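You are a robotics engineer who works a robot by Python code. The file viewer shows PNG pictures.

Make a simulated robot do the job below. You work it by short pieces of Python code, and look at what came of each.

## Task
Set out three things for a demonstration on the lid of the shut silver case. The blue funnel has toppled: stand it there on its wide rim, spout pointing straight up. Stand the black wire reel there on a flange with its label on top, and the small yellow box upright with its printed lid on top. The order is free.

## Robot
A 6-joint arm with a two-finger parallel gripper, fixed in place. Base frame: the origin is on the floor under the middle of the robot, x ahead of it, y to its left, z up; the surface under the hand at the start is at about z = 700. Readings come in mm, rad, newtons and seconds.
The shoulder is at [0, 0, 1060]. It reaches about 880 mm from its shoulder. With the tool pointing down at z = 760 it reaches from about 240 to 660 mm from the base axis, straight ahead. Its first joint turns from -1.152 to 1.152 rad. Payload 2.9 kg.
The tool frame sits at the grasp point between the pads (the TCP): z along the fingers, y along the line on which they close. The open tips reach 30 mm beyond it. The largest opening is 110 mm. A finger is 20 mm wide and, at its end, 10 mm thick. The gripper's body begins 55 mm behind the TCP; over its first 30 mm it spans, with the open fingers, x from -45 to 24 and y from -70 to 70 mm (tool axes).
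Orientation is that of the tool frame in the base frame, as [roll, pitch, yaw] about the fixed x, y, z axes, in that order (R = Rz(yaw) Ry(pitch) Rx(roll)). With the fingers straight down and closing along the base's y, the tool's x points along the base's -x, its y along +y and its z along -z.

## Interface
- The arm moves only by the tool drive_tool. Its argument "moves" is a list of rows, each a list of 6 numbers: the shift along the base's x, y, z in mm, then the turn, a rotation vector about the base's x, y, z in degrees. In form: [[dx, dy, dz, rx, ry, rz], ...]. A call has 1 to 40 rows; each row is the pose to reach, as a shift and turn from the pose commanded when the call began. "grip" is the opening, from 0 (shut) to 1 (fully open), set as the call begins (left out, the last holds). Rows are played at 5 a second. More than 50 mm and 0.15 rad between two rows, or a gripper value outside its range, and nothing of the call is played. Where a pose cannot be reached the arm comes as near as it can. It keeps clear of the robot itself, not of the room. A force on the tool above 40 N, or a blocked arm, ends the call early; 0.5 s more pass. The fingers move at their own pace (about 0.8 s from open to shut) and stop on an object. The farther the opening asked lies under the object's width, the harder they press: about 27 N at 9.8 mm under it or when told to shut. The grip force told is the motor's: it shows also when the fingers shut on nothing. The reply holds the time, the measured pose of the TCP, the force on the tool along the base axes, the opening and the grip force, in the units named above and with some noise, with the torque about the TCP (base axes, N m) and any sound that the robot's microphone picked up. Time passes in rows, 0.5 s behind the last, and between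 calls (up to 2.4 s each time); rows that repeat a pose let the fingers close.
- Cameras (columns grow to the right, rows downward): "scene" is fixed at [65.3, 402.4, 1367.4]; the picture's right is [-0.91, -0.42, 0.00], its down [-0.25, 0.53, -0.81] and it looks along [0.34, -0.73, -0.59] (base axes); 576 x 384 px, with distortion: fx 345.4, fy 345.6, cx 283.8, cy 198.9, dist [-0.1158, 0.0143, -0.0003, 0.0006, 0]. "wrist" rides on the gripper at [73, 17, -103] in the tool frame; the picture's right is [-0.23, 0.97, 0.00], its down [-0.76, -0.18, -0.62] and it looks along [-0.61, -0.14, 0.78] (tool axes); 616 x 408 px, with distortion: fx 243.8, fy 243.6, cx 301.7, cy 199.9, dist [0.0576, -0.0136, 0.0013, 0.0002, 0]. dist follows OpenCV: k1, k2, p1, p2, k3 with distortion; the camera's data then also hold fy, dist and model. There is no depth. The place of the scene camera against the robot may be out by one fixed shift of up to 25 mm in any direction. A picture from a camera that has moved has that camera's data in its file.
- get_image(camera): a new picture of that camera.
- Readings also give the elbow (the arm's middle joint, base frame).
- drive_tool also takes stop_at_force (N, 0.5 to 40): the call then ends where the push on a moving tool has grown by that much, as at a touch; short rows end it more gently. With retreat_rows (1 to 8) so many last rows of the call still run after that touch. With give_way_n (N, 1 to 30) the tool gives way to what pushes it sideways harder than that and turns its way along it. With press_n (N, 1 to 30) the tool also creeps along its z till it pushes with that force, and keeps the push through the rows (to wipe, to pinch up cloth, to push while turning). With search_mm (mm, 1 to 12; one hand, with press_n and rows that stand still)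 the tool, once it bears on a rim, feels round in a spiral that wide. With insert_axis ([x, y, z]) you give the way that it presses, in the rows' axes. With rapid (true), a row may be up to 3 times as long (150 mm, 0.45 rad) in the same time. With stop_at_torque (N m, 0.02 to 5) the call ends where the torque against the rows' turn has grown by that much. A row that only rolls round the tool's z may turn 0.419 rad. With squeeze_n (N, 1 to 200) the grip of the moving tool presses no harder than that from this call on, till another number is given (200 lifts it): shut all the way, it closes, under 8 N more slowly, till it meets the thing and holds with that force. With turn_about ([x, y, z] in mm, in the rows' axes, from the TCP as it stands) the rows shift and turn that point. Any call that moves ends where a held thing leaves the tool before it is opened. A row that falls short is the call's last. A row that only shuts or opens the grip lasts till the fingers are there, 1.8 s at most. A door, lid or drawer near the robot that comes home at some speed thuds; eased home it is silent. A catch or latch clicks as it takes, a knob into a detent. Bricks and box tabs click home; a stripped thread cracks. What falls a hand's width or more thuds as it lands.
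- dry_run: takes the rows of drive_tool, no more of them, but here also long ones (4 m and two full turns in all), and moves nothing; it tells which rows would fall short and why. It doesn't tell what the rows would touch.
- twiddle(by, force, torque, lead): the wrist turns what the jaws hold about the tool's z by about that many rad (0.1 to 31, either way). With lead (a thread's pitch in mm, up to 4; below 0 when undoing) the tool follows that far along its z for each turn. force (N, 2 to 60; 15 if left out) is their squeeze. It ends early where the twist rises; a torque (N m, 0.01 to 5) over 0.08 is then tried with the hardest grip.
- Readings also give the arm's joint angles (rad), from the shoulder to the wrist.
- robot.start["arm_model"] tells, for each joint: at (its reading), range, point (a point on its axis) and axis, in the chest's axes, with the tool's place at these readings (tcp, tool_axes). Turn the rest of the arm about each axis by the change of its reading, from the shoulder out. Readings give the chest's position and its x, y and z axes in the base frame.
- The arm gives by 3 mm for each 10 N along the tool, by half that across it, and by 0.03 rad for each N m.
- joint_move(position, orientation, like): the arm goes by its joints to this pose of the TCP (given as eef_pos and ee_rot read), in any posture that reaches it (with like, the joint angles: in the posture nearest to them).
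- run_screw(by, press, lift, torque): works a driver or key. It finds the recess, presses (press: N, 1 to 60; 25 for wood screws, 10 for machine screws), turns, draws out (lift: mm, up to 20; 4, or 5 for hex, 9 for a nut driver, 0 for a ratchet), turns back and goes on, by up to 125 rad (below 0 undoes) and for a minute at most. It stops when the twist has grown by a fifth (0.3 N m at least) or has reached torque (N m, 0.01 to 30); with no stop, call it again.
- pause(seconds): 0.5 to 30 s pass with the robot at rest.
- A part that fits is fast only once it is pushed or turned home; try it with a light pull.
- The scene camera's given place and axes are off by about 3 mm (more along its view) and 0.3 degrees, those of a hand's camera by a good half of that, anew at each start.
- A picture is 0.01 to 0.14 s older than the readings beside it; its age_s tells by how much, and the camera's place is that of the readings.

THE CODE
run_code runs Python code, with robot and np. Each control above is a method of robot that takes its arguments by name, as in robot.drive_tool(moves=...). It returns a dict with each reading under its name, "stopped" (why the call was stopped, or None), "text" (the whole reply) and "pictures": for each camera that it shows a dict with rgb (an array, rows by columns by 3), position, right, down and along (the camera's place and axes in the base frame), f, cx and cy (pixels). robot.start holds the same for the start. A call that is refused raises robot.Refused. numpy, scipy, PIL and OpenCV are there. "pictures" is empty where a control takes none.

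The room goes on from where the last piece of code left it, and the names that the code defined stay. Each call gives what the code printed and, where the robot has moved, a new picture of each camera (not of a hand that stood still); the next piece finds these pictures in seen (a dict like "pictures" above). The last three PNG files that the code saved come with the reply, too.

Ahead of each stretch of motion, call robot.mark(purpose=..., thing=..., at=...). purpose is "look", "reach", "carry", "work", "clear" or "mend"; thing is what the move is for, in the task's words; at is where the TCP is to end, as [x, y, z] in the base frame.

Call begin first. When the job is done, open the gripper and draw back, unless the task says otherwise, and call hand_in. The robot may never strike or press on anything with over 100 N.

Request:
begin()

```text
The code runs in /workdir/runs/start0.
time: 0.0
eef_pos: [423.8, -175.0, 1147.6]
ee_rot: [-3.142, 0.0, 3.142]
contact_force: [0.1, 0.2, 0.0]
moment: [0.0, 0.02, -0.04]
finger_gap: 110.2
finger_force: 0.1
joint angles: [0.393, 0.335, 0.0, 1.485, 0.0, 1.321, -0.393]
elbow: [139.6, -58.4, 1398.4]
chest position: [-0.7, -0.0, 1060.8]
chest axes: [[1.0, 0.0, 0.0], [0.0, 1.0, 0.0], [0.0, 0.0, 1.0]]
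at 0 s; pictures: scene, wrist
```

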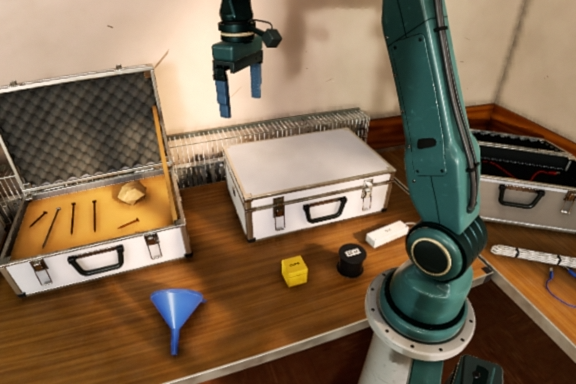

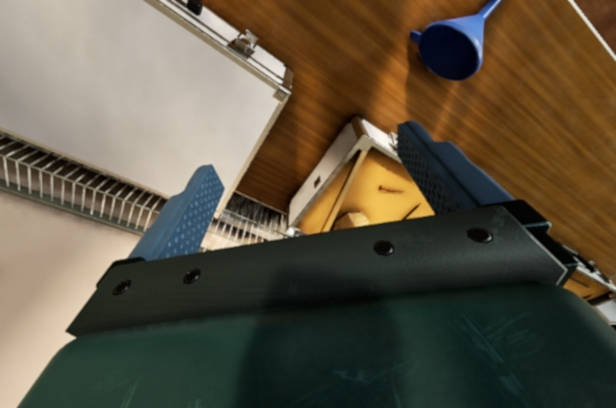

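```python
import json, cv2
from PIL import Image
s=robot.start
for k,v in s.items():
    if k!='pictures': print(k, v)
for c,p in s['pictures'].items():
    print(c,{k:v for k,v in p.items() if k!='rgb'})
    
def crop(p,x0,y0,x1,y1,sc,name):
    im=Image.fromarray(p['rgb'] if isinstance(p,dict) else p).crop((x0,y0,x1,y1)).resize(((x1-x0)*sc,(y1-y0)*sc),Image.BICUBIC)
    im.save(name)
crop(s['pictures']['scene'],0,0,576,384,3,'a.png')
crop(s['pictures']['scene'],260,220,400,310,8,'b.png')
crop(s['pictures']['wrist'],0,0,616,408,2,'c.png')
```

```text
stopped None
text time: 0.0
eef_pos: [423.8, -175.0, 1147.6]
ee_rot: [-3.142, 0.0, 3.142]
contact_force: [0.1, 0.2, 0.0]
moment: [0.0, 0.02, -0.04]
finger_gap: 110.2
finger_force: 0.1
joint angles: [0.393, 0.335, 0.0, 1.485, 0.0, 1.321, -0.393]
elbow: [139.6, -58.4, 1398.4]
chest position: [-0.7, -0.0, 1060.8]
chest axes: [[1.0, 0.0, 0.0], [0.0, 1.0, 0.0], [0.0, 0.0, 1.0]]
time 0.0
eef_pos [423.8, -175.0, 1147.6]
ee_rot [-3.142, 0.0, 3.142]
contact_force [0.1, 0.2, 0.0]
moment [0.0, 0.02, -0.04]
finger_gap 110.2
finger_force 0.1
joint angles [0.393, 0.335, 0.0, 1.485, 0.0, 1.321, -0.393]
elbow [139.6, -58.4, 1398.4]
chest position [-0.7, -0.0, 1060.8]
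chest axes [[1.0, 0.0, 0.0], [0.0, 1.0, 0.0], [0.0, 0.0, 1.0]]
arm_model {'at': [0.392, 0.33441, 0.0, 1.48528, 0.0, 1.32191, -0.392], 'range': [[-1.11701, 1.11701], [-1.46608, 2.05949], [0.0, 0.0], [0.03491, 2.56563], [-1.46608, 1.46608], [-2.00713, 2.00713], [-3.00197, 3.00197]], 'point': [[0.0, 0.0, -119.0], [0.0, 0.0, 0.0], [33.4, -13.8, 104.1], [136.8, -56.5, 337.3], [369.3, -152.6, 303.4], [423.6, -175.1, 288.5], [423.6, -175.1, 222.5]], 'axis': [[0.0, 0.0, -1.0], [0.382, 0.9242, 0.0], [0.0, 0.0, 0.0], [0.382, 0.9242, 0.0], [-0.2276, 0.0941, -0.9692], [0.3819, 0.9242, 0.0], [0.0001, 0.0, -1.0]], 'slides': [False, False, False, False, False, False, False], 'tcp': [423.6, -175.1, 87.5], 'tool_axes': [[-1.0, -0.0001, -0.0001], [-0.0001, 1.0, 0.0], [0.0001, 0.0, -1.0]]}
scene {'position': array([  65.3,  402.4, 1367.4]), 'right': array([-0.9071, -0.4209,  0.    ]), 'down': array([-0.2482,  0.5348, -0.8077]), 'along': array([ 0.34  , -0.7327, -0.5896]), 'f': 345.4, 'cx': 283.8, 'cy': 198.9, 'fy': 345.6, 'dist': array([-0.1158,  0.0143, -0.0003,  0.0006,  0.    ]), 'model': 'radial', 'age_s': 0.017}
wrist {'position': array([ 351.3, -156.8, 1249.5]), 'right': array([0.2268, 0.974 , 0.0013]), 'down': array([ 0.7617, -0.1782,  0.6229]), 'along': array([ 0.607 , -0.1403, -0.7823]), 'f': 243.8, 'cx': 301.7, 'cy': 199.9, 'fy': 243.6, 'dist': array([ 0.0576, -0.0136,  0.0013,  0.0002,  0.    ]), 'model': 'radial', 'age_s': 0.029}
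at 0 s; pictures: a.png, b.png, c.png
```

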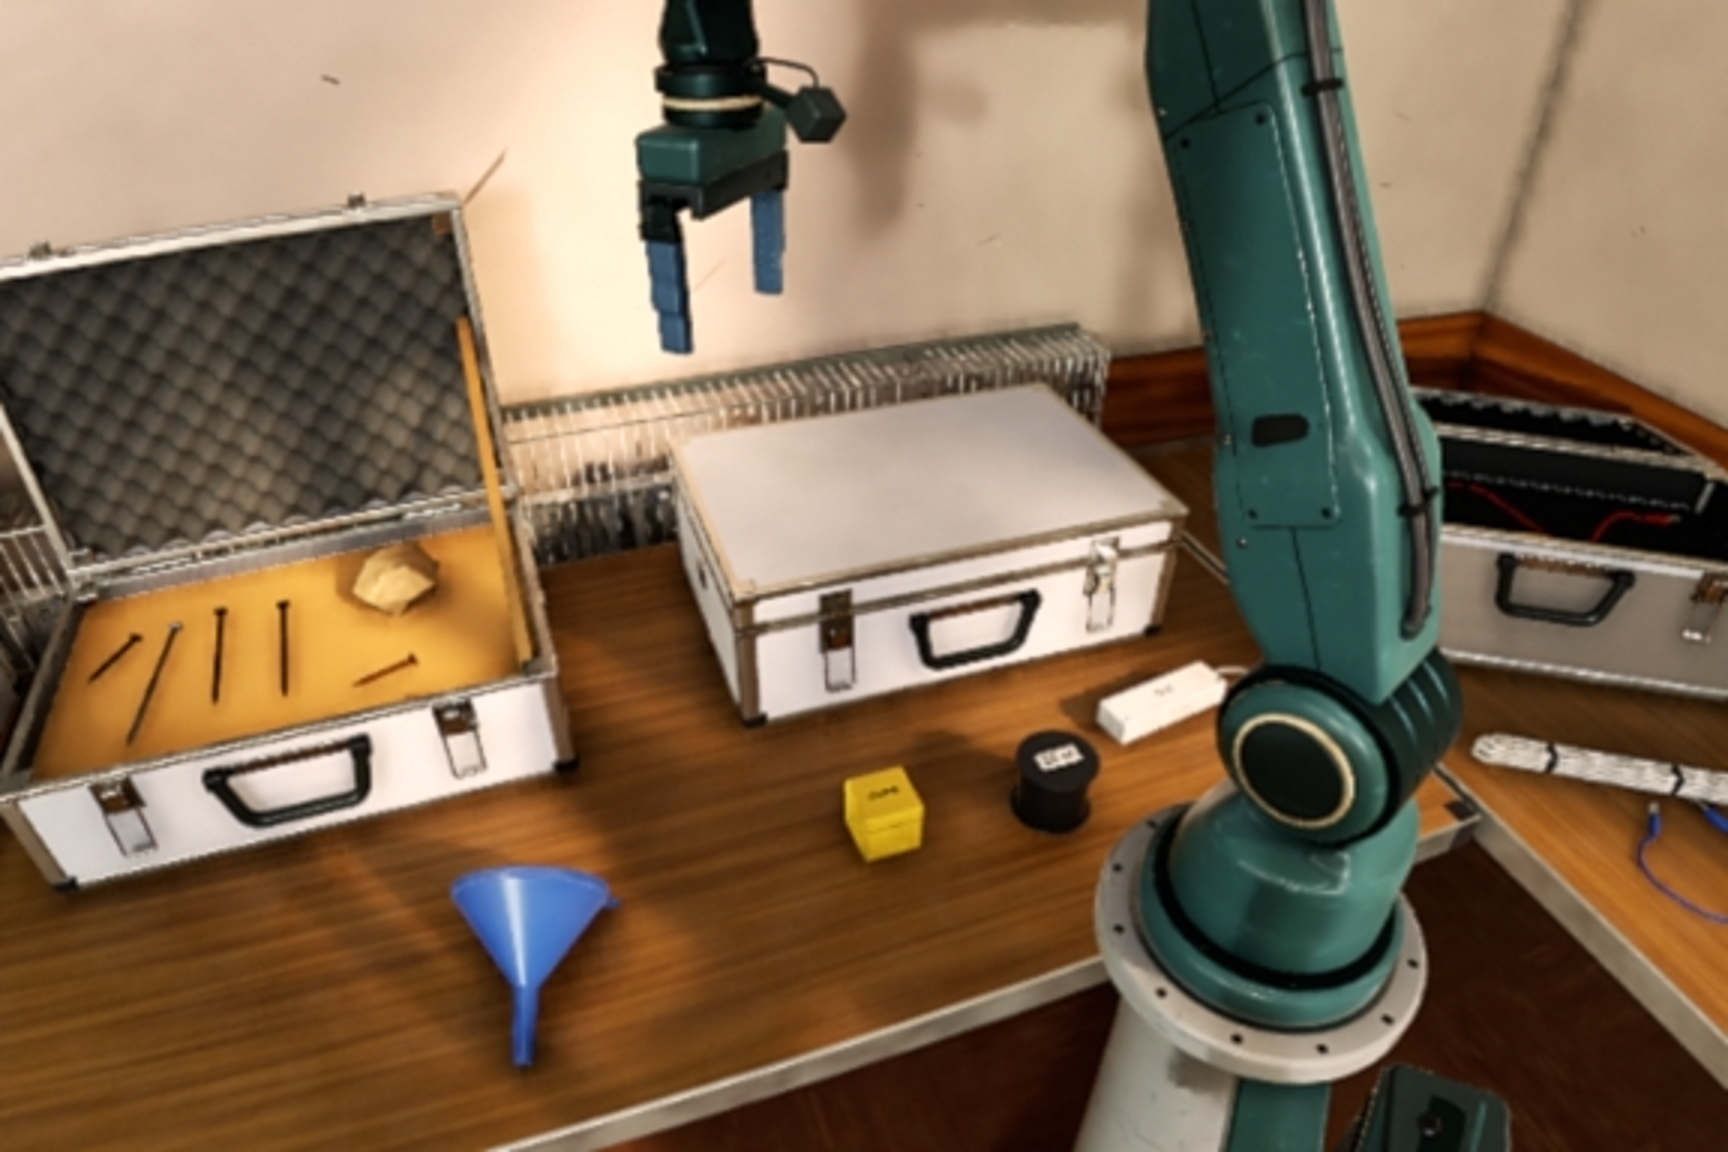

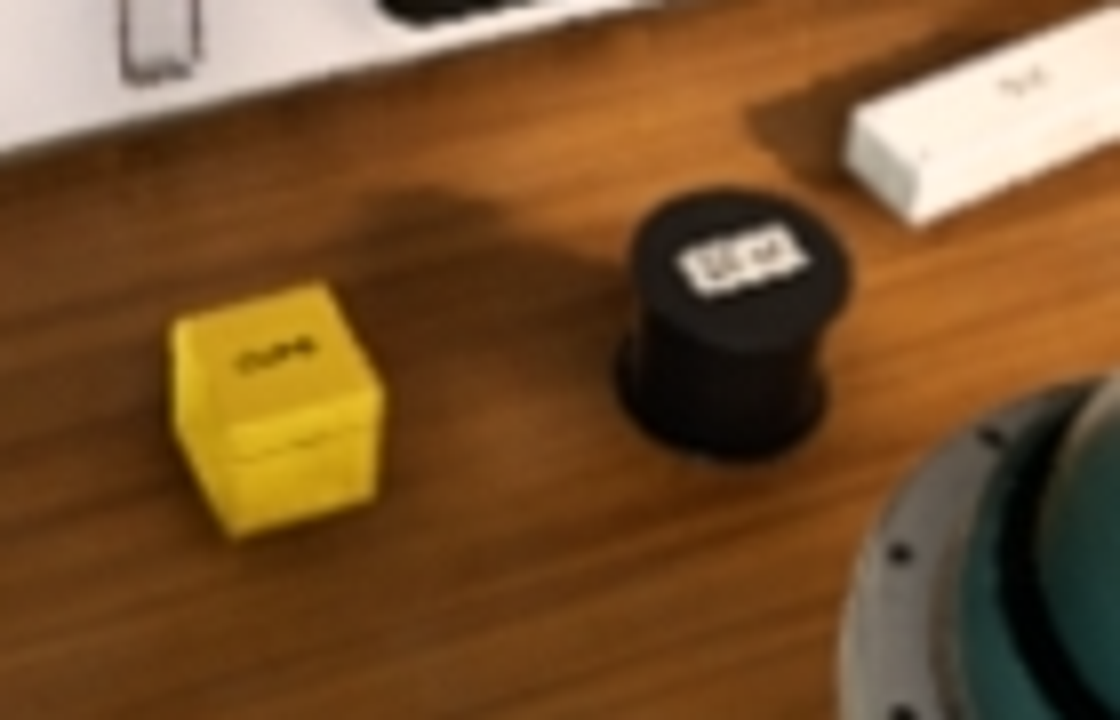

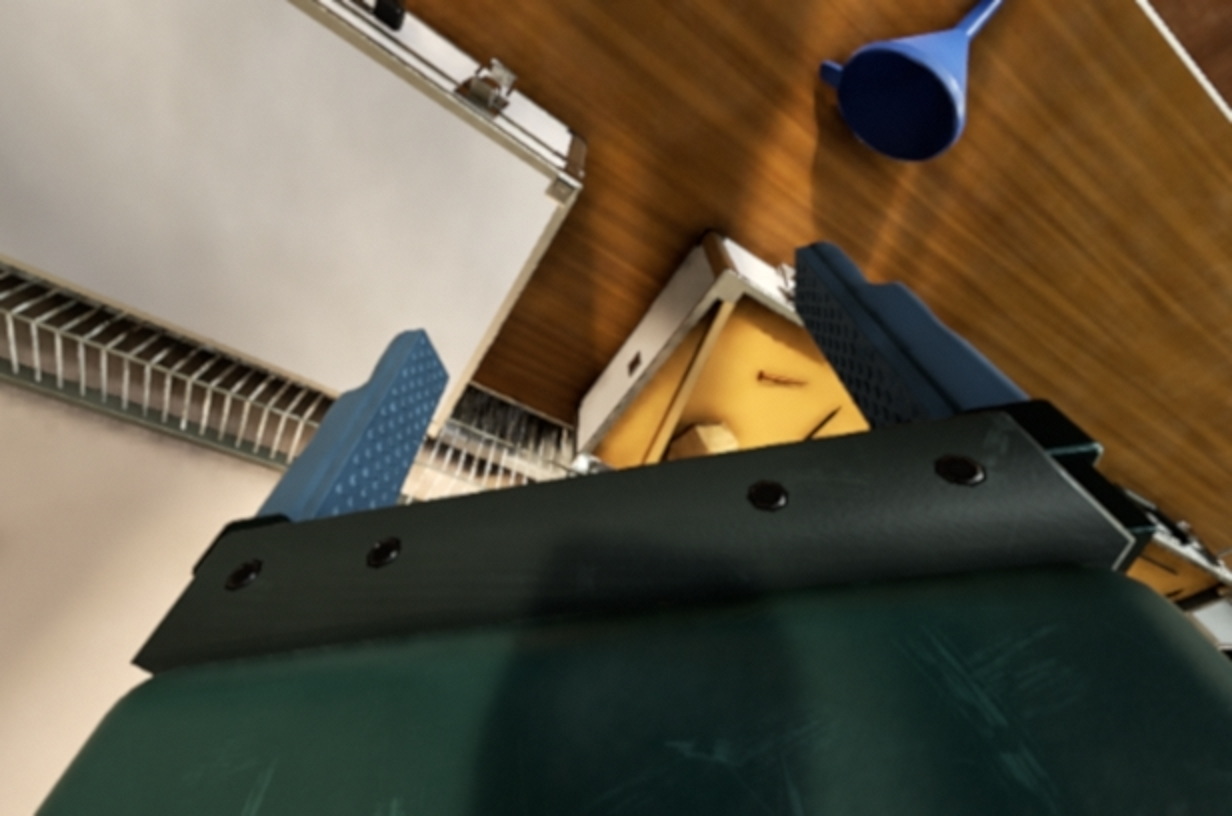

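```python
from scipy.spatial.transform import Rotation as Rot
from scipy.optimize import least_squares
np.set_printoptions(precision=2,suppress=True)
def K(p): return np.array([[p['f'],0,p['cx']],[0,p['fy'],p['cy']],[0,0,1.]])
def Rc(p): return np.array([p['right'],p['down'],p['along']])
def ray(p,u,v):
    n=cv2.undistortPointsIter(np.array([[[u,v]]],float),K(p),np.array(p['dist']),None,None,(3,100,1e-9))[0,0]
    d=Rc(p).T@np.array([n[0],n[1],1]); return d/np.linalg.norm(d)
def onz(p,u,v,z):
    d=ray(p,u,v); o=np.array(p['position']); return o+d*(z-o[2])/d[2]
def proj(p,P):
    P=np.atleast_2d(P).astype(float); c=(P-p['position'])@Rc(p).T
    return cv2.projectPoints(c,np.zeros(3),np.zeros(3),K(p),np.array(p['dist']))[0][:,0]
def tri(obs):
    A=np.zeros((3,3));b=np.zeros(3)
    for p,u,v in obs:
        d=ray(p,u,v);M=np.eye(3)-np.outer(d,d);A+=M;b+=M@p['position']
    X=np.linalg.solve(A,b)
    return X,[np.linalg.norm(np.cross(X-p['position'],ray(p,u,v))) for p,u,v in obs]
def avg(cam,n=6):
    ps=[robot.get_image(camera=cam)['pictures'][cam] for i in range(n)]
    p=dict(ps[-1]); p['rgb']=np.mean([q['rgb'].astype(float) for q in ps],0).round().astype(np.uint8)
    p['position']=np.mean([q['position'] for q in ps],0)
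    for k in ['right','down','along']: p[k]=np.mean([q[k] for q in ps],0)
    return p
from PIL import ImageDraw
def crop(p,x0,y0,x1,y1,sc,name,pts=None,lines=None,gamma=1.0,grid=10):
    a=p['rgb']
    if gamma!=1: a=(255*(a/255.)**gamma).astype(np.uint8)
    im=Image.fromarray(a).crop((x0,y0,x1,y1)).resize(((x1-x0)*sc,(y1-y0)*sc),Image.BICUBIC)
    d=ImageDraw.Draw(im)
    T=lambda u,v:((u-x0+.5)*sc,(v-y0+.5)*sc)
    if grid:
        for u in range((x0//grid+1)*grid,x1,grid):
            x,_=T(u,0); d.line([(x,0),(x,8)],fill=(0,255,0)); d.text((x+2,8),str(u),fill=(0,255,0))
        for v in range((y0//grid+1)*grid,y1,grid):
            _,y=T(0,v); d.line([(0,y),(8,y)],fill=(0,255,0)); d.text((10,y-5),str(v),fill=(0,255,0))
    if pts is not None:
        for u,v in pts:
            x,y=T(u,v); d.ellipse([x-1.5,y-1.5,x+1.5,y+1.5],fill=(255,0,0))
    if lines is not None:
        for L in lines:
            d.line([T(u,v) for u,v in L],fill=(0,255,0))
    im.save(name)
S0=avg('scene');W0=avg('wrist')
print(W0['position'],W0['along'])
crop(S0,135,275,225,370,10,'a.png')
crop(W0,395,0,515,95,9,'b.png',gamma=0.7)
crop(S0,270,230,380,300,11,'c.png',gamma=0.7)
```

```text
[ 351.3 -156.8 1249.5] [ 0.61 -0.14 -0.78]
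at 0 s; pictures: a.png, b.png, c.png
```

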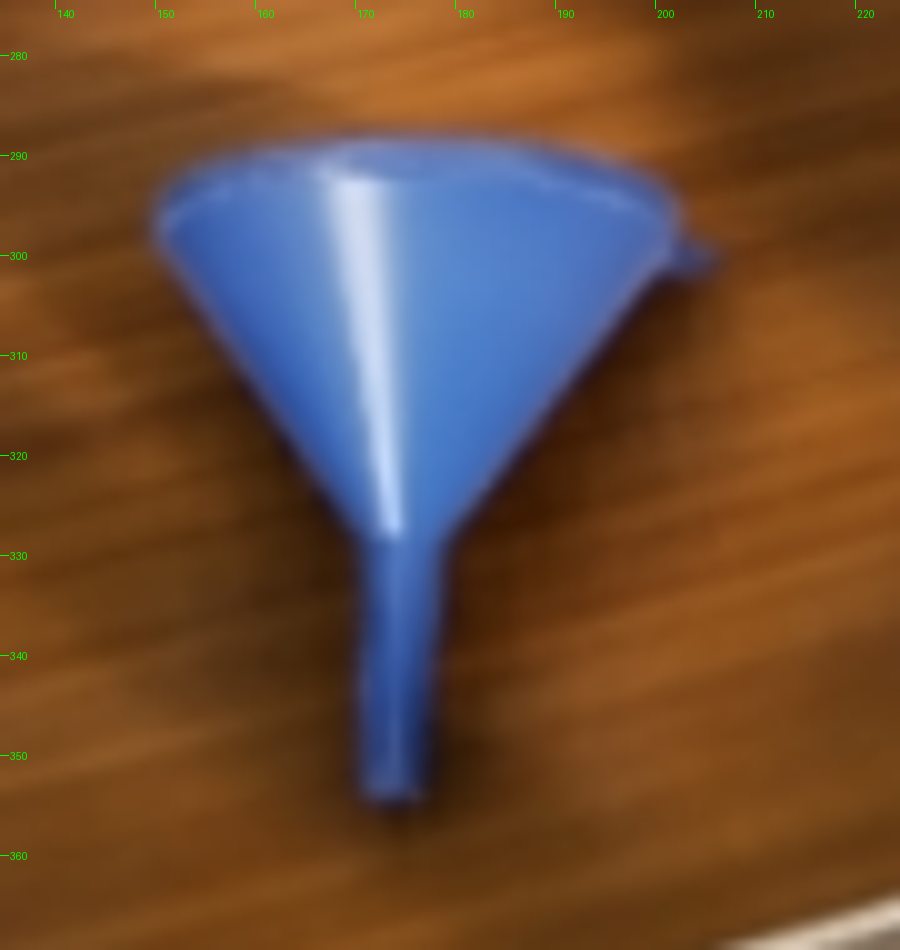

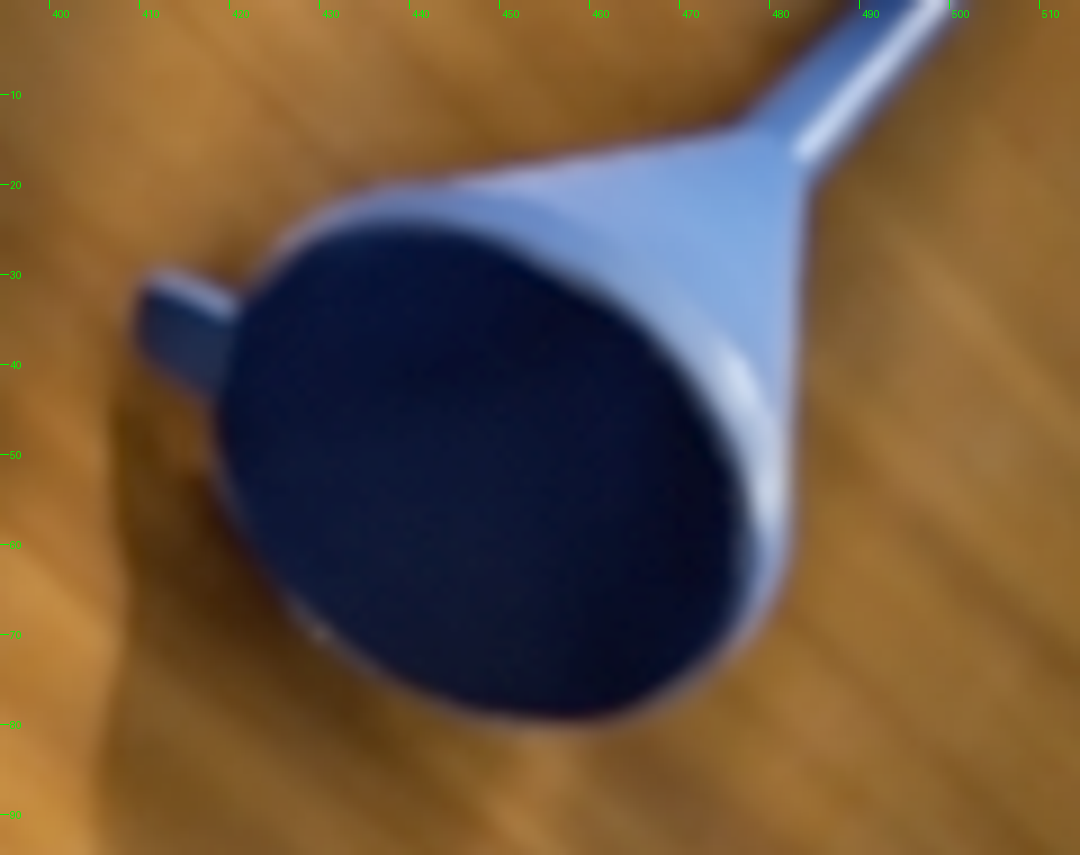

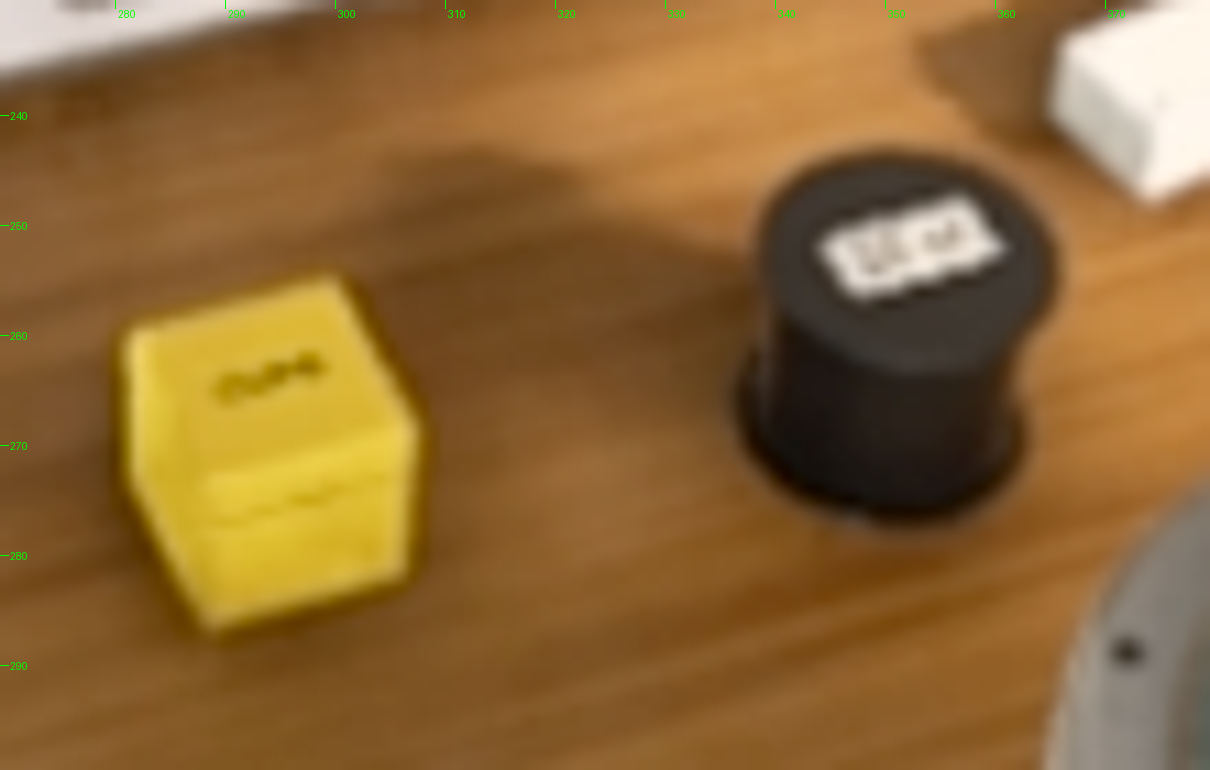

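```python
def Rtool(r): return Rot.from_euler('xyz',r['ee_rot']).as_matrix()
R0=Rtool(s);P0=np.array(s['eef_pos'])
tips=np.array([[x,sy*y,30] for sy in(1,-1) for x,y in[(-10,55),(10,55),(10,65),(-10,65)]])
tw=tips@R0.T+P0
crop(S0,200,20,290,125,9,'a.png',pts=proj(S0,tw),gamma=.7)
crop(S0,210,115,410,255,7,'b.png')
crop(W0,160,0,460,260,4,'c.png',pts=proj(W0,tw),grid=20)
print(proj(S0,tw))
```

```text
[[224.21 110.71]
 [233.07 112.29]
 [230.25 114.15]
 [221.32 112.54]
 [252.23  93.14]
 [260.41  94.4 ]
 [262.6   92.98]
 [254.48  91.75]]
at 0 s; pictures: a.png, b.png, c.png
```

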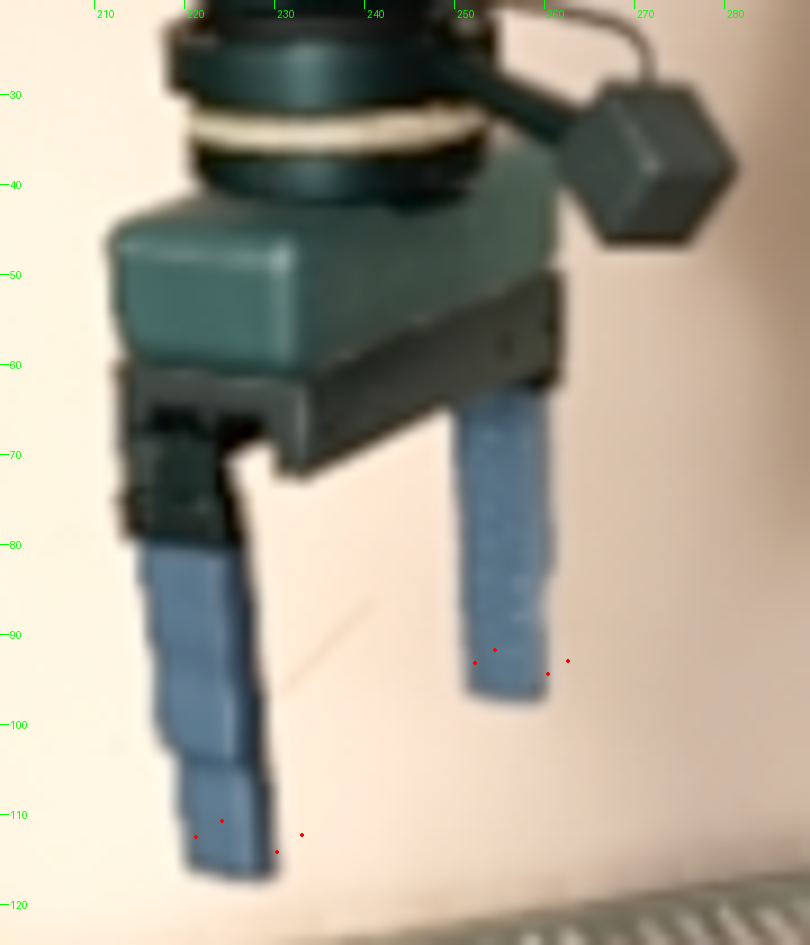

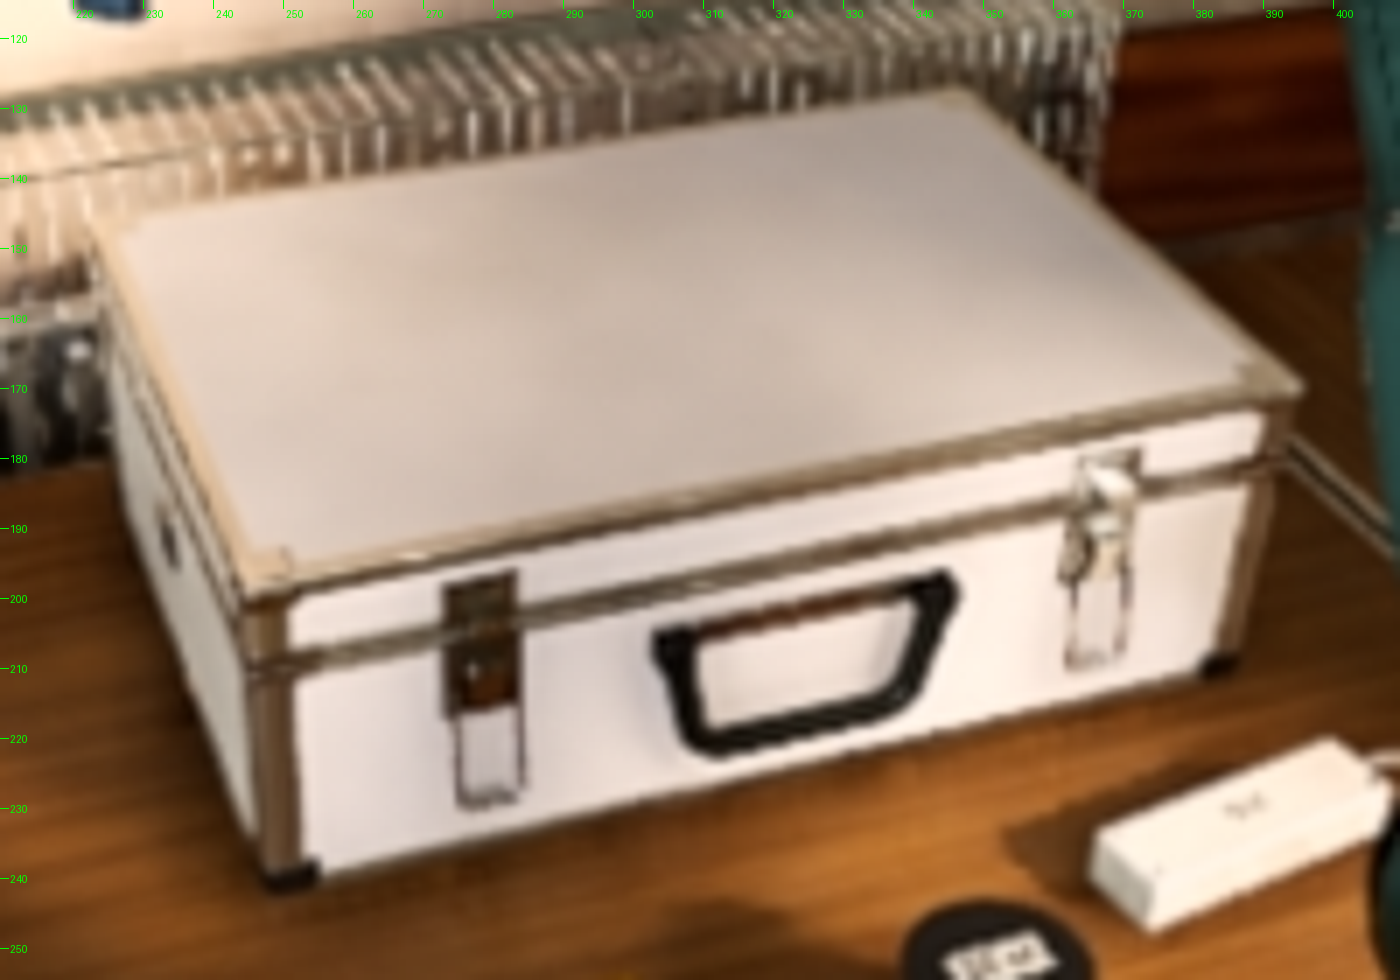

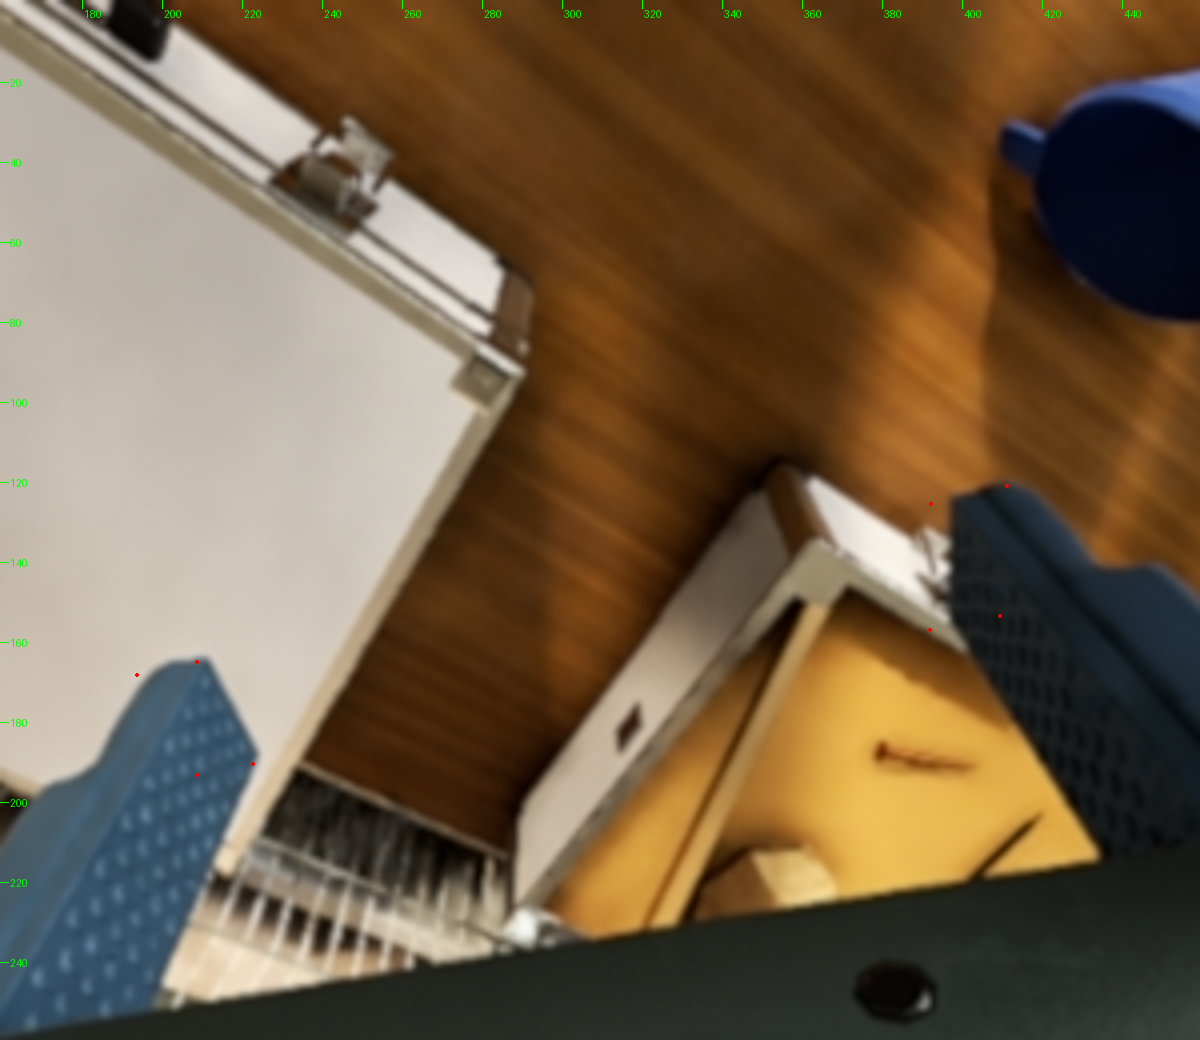

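```python
crop(S0,100,190,210,270,10,'a.png')
crop(W0,300,100,440,240,8,'b.png',gamma=.7)
pairs={'case top FL':((245,199.5),(291,92.5)),'case bot FL':((247.5,242),(292.5,71.5)),'case top BL':((221.5,146),(217,218)),
'open top':((184.8,223.5),(364,134)),'open bot':((192,256),(354,114)),'tab':((206.5,300.5),(410,33)),'nail':((137.3,219.6),(380,187.5)),'neck':((174.7,328.5),(480.5,16.5))}
for k,(a,b) in pairs.items():
    print(k,tri([(S0,*a),(W0,*b)]))
```

```text
case top FL (array([ 451.49, -196.4 ,  850.35]), [np.float64(0.17739248574179725), np.float64(0.17739248574170743)])
case bot FL (array([ 453.33, -197.42,  701.47]), [np.float64(2.1485110035719917), np.float64(2.148511003571981)])
case top BL (array([ 672.15, -424.43,  846.52]), [np.float64(0.8737063606290648), np.float64(0.8737063606289465)])
open top (array([562.84, -85.55, 815.01]), [np.float64(1.0725640310709406), np.float64(1.0725640310709628)])
open bot (array([564.97, -85.78, 699.94]), [np.float64(0.0305055811825059), np.float64(0.030505581182465224)])
tab (array([440.49,  23.67, 707.48]), [np.float64(0.15363559365086618), np.float64(0.15363559365075075)])
nail (array([705.  , -57.62, 799.26]), [np.float64(0.7593596206361298), np.float64(0.7593596206359766)])
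neck (array([443.77, 127.52, 731.3 ]), [np.float64(1.921129338221072), np.float64(1.9211293382210428)])
at 0 s; pictures: a.png, b.png
```

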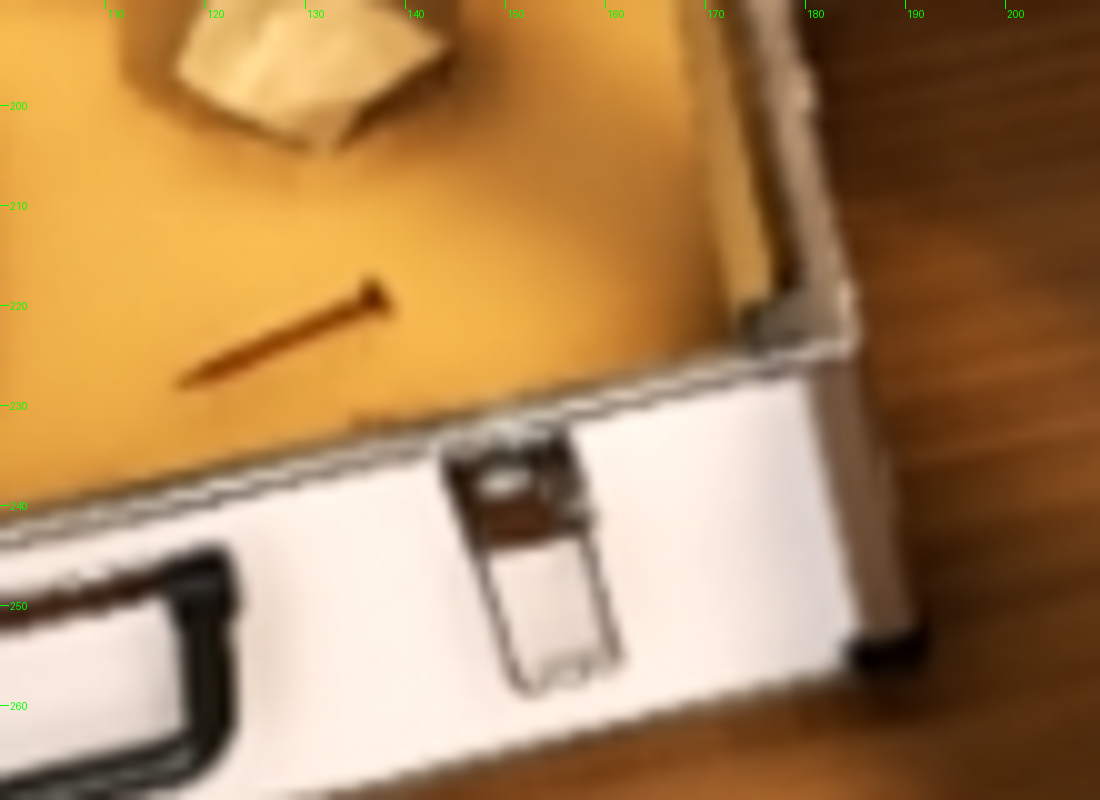

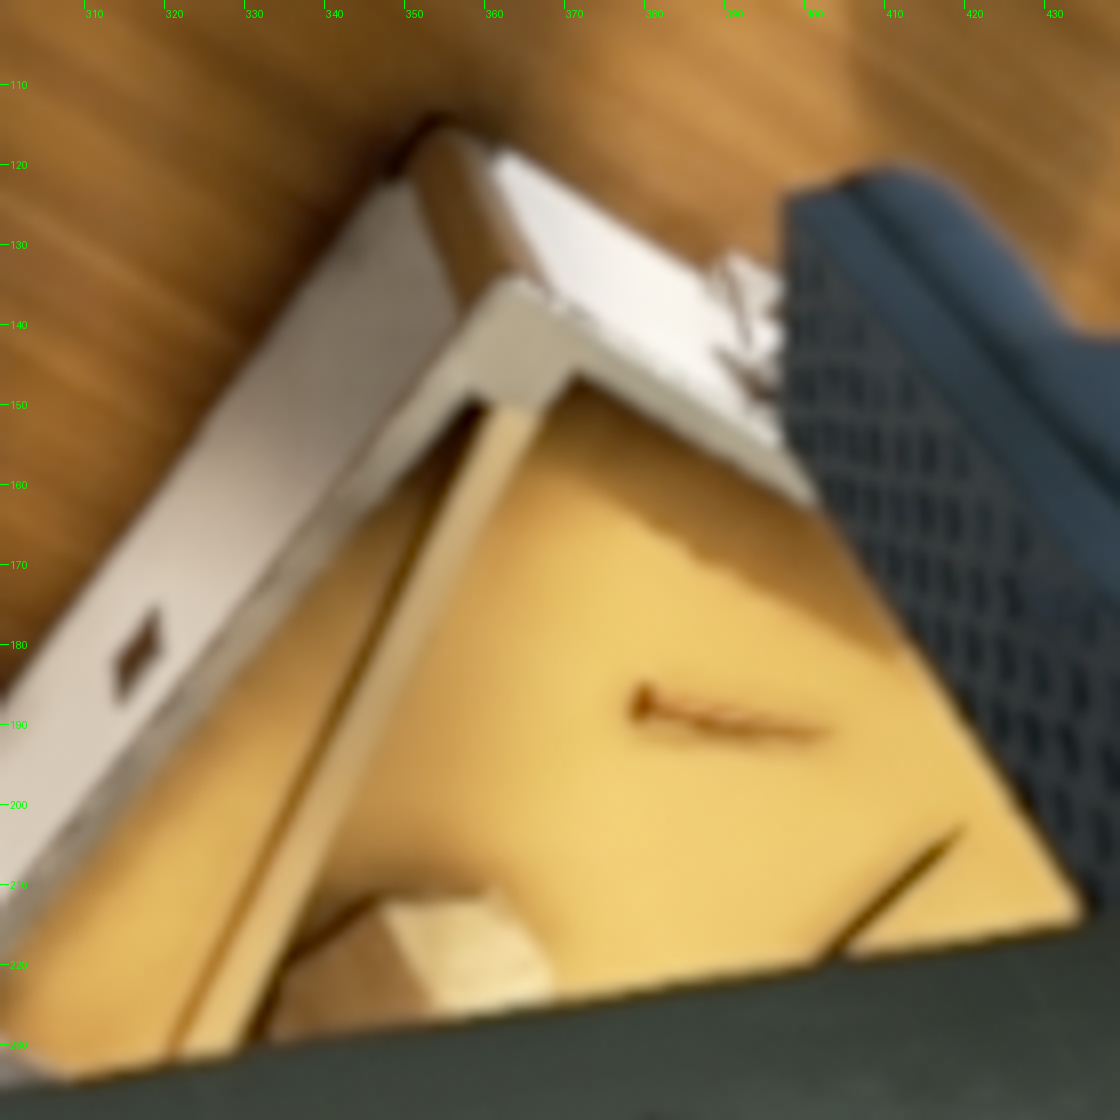

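```python
def shifted(p,d,rv=(0,0,0)):
    q=dict(p); q['position']=np.array(p['position'])+d
    R=Rot.from_rotvec(np.radians(rv))
    for k in ['right','down','along']: q[k]=R.apply(p[k])
    return q
tipobs=[(tw[3],(220.2,116.6)),(tw[2],(229.6,117.8)),(tw[4],(251.2,96.5)),(tw[5],(260,97.7))]
def res(x):
    S=shifted(S0,x[:3],x[3:6]); r=[]
    for P,uv in tipobs: r+=list((proj(S,P)[0]-uv)/0.7)
    for k,(a,b) in pairs.items():
        X,e=tri([(S,*a),(W0,*b)])
        r+=list((proj(S,X)[0]-a)/1.0)+list((proj(W0,X)[0]-b)/1.0)
        if 'bot' in k: r.append((X[2]-700)/6)
    r+=list(x[:3]/14)+list(x[3:6]/0.25)
    return r
o=least_squares(res,np.zeros(6)); print(o.x)
SC=o.x.copy()
S=shifted(S0,SC[:3],SC[3:])
for k,(a,b) in pairs.items():
    print(k,tri([(S,*a),(W0,*b)])[0])
for n,uv in [('FL',(245,199.5)),('FR',(395.5,170)),('BR',(347,127)),('BL',(221.5,146))]:
    print(n,onz(S,*uv,852))
print('box bottom',[onz(S,*uv,701) for uv in[(281.3,273),(288.6,287),(306.3,282)]])
for z in (740,745,750):
    print('box top',[onz(S,*uv,z) for uv in[(281,259.5),(288.6,273),(307.5,268),(300,254.7)]])
print('reel bottom',[onz(S,*uv,703) for uv in[(336.3,266),(362.8,268.5),(350.5,277)]])
for z in (745,750,755):
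    print('reel top',[onz(S,*uv,z) for uv in[(338.3,252),(365.7,254.5),(352,253),(353,263.3),(350.5,243)]])
print('spout tip',onz(S,173.8,354.5,706))
```

```text
[-5.05  3.48 11.16  0.03  0.21  0.07]
case top FL [ 449.07 -196.23  856.17]
case bot FL [ 451.3  -197.75  705.3 ]
case top BL [ 664.49 -417.86  856.41]
open top [561.23 -86.09 818.58]
open bot [563.6  -86.26 702.32]
tab [439.52  23.   708.16]
nail [704.11 -57.85 801.73]
neck [443.37 127.5  730.78]
FL [ 451.29 -201.21  852.  ]
FR [ 124.   -517.78  852.  ]
BR [ 340.52 -746.41  852.  ]
BL [ 670.98 -425.19  852.  ]
box bottom [array([ 318.04, -137.52,  701.  ]), array([ 282.11, -103.75,  701.  ]), array([ 248.36, -137.06,  701.  ])]
box top [array([ 323.14, -146.69,  740.  ]), array([ 287.14, -113.78,  740.  ]), array([ 251.57, -148.32,  740.  ]), array([ 286.16, -182.7 ,  740.  ])]
box top [array([ 321.08, -142.37,  745.  ]), array([ 285.37, -109.71,  745.  ]), array([ 250.07, -143.98,  745.  ]), array([ 284.39, -178.1 ,  745.  ])]
box top [array([ 319.02, -138.04,  750.  ]), array([ 283.59, -105.64,  750.  ]), array([ 248.58, -139.64,  750.  ]), array([ 282.62, -173.49,  750.  ])]
reel bottom [array([ 196.35, -218.75,  703.  ]), array([ 130.02, -239.22,  703.  ]), array([ 151.31, -197.68,  703.  ])]
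reel top [array([ 198.45, -228.56,  745.  ]), array([ 131.29, -249.34,  745.  ]), array([ 165.08, -239.87,  745.  ]), array([ 152.66, -205.95,  745.  ]), array([ 179.19, -274.38,  745.  ])]
reel top [array([ 197.35, -223.55,  750.  ]), array([ 130.73, -244.17,  750.  ]), array([ 164.25, -234.78,  750.  ]), array([ 151.93, -201.12,  750.  ]), array([ 178.25, -269.01,  750.  ])]
reel top [array([ 196.26, -218.55,  755.  ]), array([ 130.17, -239.  ,  755.  ]), array([ 163.43, -229.68,  755.  ]), array([ 151.2, -196.3,  755. ]), array([ 177.31, -263.64,  755.  ])]
spout tip [421.75 168.48 706.  ]
at 0 s; pictures: none, as the robot has not moved
```

```python
am=s['arm_model']; CH=np.array([0,0,1060.])
AT=np.array(am['at']);RNG=np.array(am['range']);PT=np.array(am['point']);AX=np.array(am['axis'])
J=[0,1,3,4,5,6]
def fk(q,allp=False):
    R=np.eye(3);t=np.zeros(3);pts=[]
    for j in J:
        a=AX[j]/np.linalg.norm(AX[j]);Rj=Rot.from_rotvec(a*(q[j]-AT[j])).as_matrix()
        pts.append(R@PT[j]+t+CH)
        t=R@(PT[j]-Rj@PT[j])+t;R=R@Rj
    P=R@np.array(am['tcp'])+t+CH;Rt=R@np.array(am['tool_axes']).T
    return (P,Rt,pts) if allp else (P,Rt)
def ik(P,R,q0):
    def f(x):
        q=np.zeros(7);q[J]=x;p,r=fk(q)
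        return np.r_[p-P,200*Rot.from_matrix(r@R.T).as_rotvec()]
    o=least_squares(f,np.clip(np.array(q0)[J],RNG[J,0]+1e-3,RNG[J,1]-1e-3),bounds=(RNG[J,0],RNG[J,1]))
    q=np.zeros(7);q[J]=o.x;return q,np.linalg.norm(o.fun)
def contour(p,box,fn,thr,up=6):
    x0,y0,x1,y1=box;a=p['rgb'][y0:y1,x0:x1].astype(np.float32)
    m=cv2.resize(fn(a),None,fx=up,fy=up,interpolation=cv2.INTER_CUBIC)>thr
    cs,_=cv2.findContours(m.astype(np.uint8),cv2.RETR_EXTERNAL,cv2.CHAIN_APPROX_NONE)
    c=max(cs,key=cv2.contourArea)[:,0].astype(float)
    return (c+.5)/up-.5+[x0,y0]
blue=lambda a:(a[...,2]-a[...,0])/(a.sum(2)+30)
cS=contour(S0,(135,275,225,370),blue,-0.04)[::8]; cW=contour(W0,(395,0,515,95),blue,-0.04)[::8]
cS=cS[~((cS[:,0]>199)&(cS[:,1]>297)&(cS[:,1]<305))]; cW=cW[(cW[:,1]>1)&~((cW[:,0]<421)&(cW[:,1]<45))]
def fax(x): 
    az,el=np.radians(x[3:5]); return np.array([np.cos(az)*np.cos(el),np.sin(az)*np.cos(el),np.sin(el)])
def rings(C,a,sh,n=48):
    R,h0,h1,r1,H,r2=sh
    u=np.cross(a,[0.3,0.2,1] if abs(a[2])<.8 else [1,0,0]);u/=np.linalg.norm(u);v=np.cross(a,u)
    t=np.linspace(0,2*np.pi,n,endpoint=False);c=np.outer(np.cos(t),u)+np.outer(np.sin(t),v)
    return [C+a*h+r*c for h,r in[(0,R),(h0,R),(h1,r1),(H,r2)]]
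def sd_poly(H,pts):
    A=H;B=np.roll(H,-1,0);E=B-A
    D=pts[:,None]-A[None];t=np.clip((D*E).sum(2)/((E*E).sum(1)+1e-12),0,1)
    d=np.linalg.norm(D-t[...,None]*E,axis=2).min(1)
    cr=E[None,:,0]*D[...,1]-E[None,:,1]*D[...,0]
    ins=(cr>=0).all(1)|(cr<=0).all(1)
    return np.where(ins,-d,d)
from scipy.spatial import ConvexHull
def hulls(p,rg,prs=None):
    pr=[proj(p,r) for r in rg];out=[]
    for i,j in (prs or [(i,i+1) for i in range(len(rg)-1)]):
        q=np.vstack([pr[i],pr[j]]);out.append(q[ConvexHull(q).vertices])
    return out
def sil(p,rg,pts,prs=None): return np.min([sd_poly(h,pts) for h in hulls(p,rg,prs)],0)
def f(x):
    rg=rings(x[:3],fax(x),x[5:11]); return np.r_[sil(S,rg,cS),sil(W0,rg,cW)]
o=least_squares(f,[480,55,750,118,-20,53,8,85,8,135,6],loss='soft_l1',f_scale=.5,diff_step=1e-4);FX=o.x;print(FX,np.std(o.fun))
rg=rings(FX[:3],fax(FX),FX[5:]);print([r[:,2].min() for r in rg],[r.mean(0) for r in rg])
cl=lambda hs:[np.vstack([h,h[:1]]) for h in hs]
crop(S0,135,275,225,370,8,'a.png',pts=cS,lines=cl(hulls(S,rg)))
crop(W0,395,0,515,95,8,'b.png',pts=cW,lines=cl(hulls(W0,rg)))
print('adapter',[onz(S,*uv,701) for uv in[(374,248),(365,240),(407,234)]])
```

```text
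[479.84  68.88 753.75 120.66 -21.63  56.53   8.68  72.27  10.17 124.92
   6.81] 0.4483466880133372
[np.float64(701.2259363287976), np.float64(698.0252995406453), np.float64(717.6657625136877), np.float64(701.381191054748)] [array([479.84,  68.88, 753.75]), array([475.72,  75.82, 750.55]), array([445.58, 126.67, 727.12]), array([420.61, 168.77, 707.71])]
adapter [array([ 121.17, -329.62,  701.  ]), array([ 152.72, -351.27,  701.  ]), array([  44.43, -429.02,  701.  ])]
at 0 s; pictures: a.png, b.png
```

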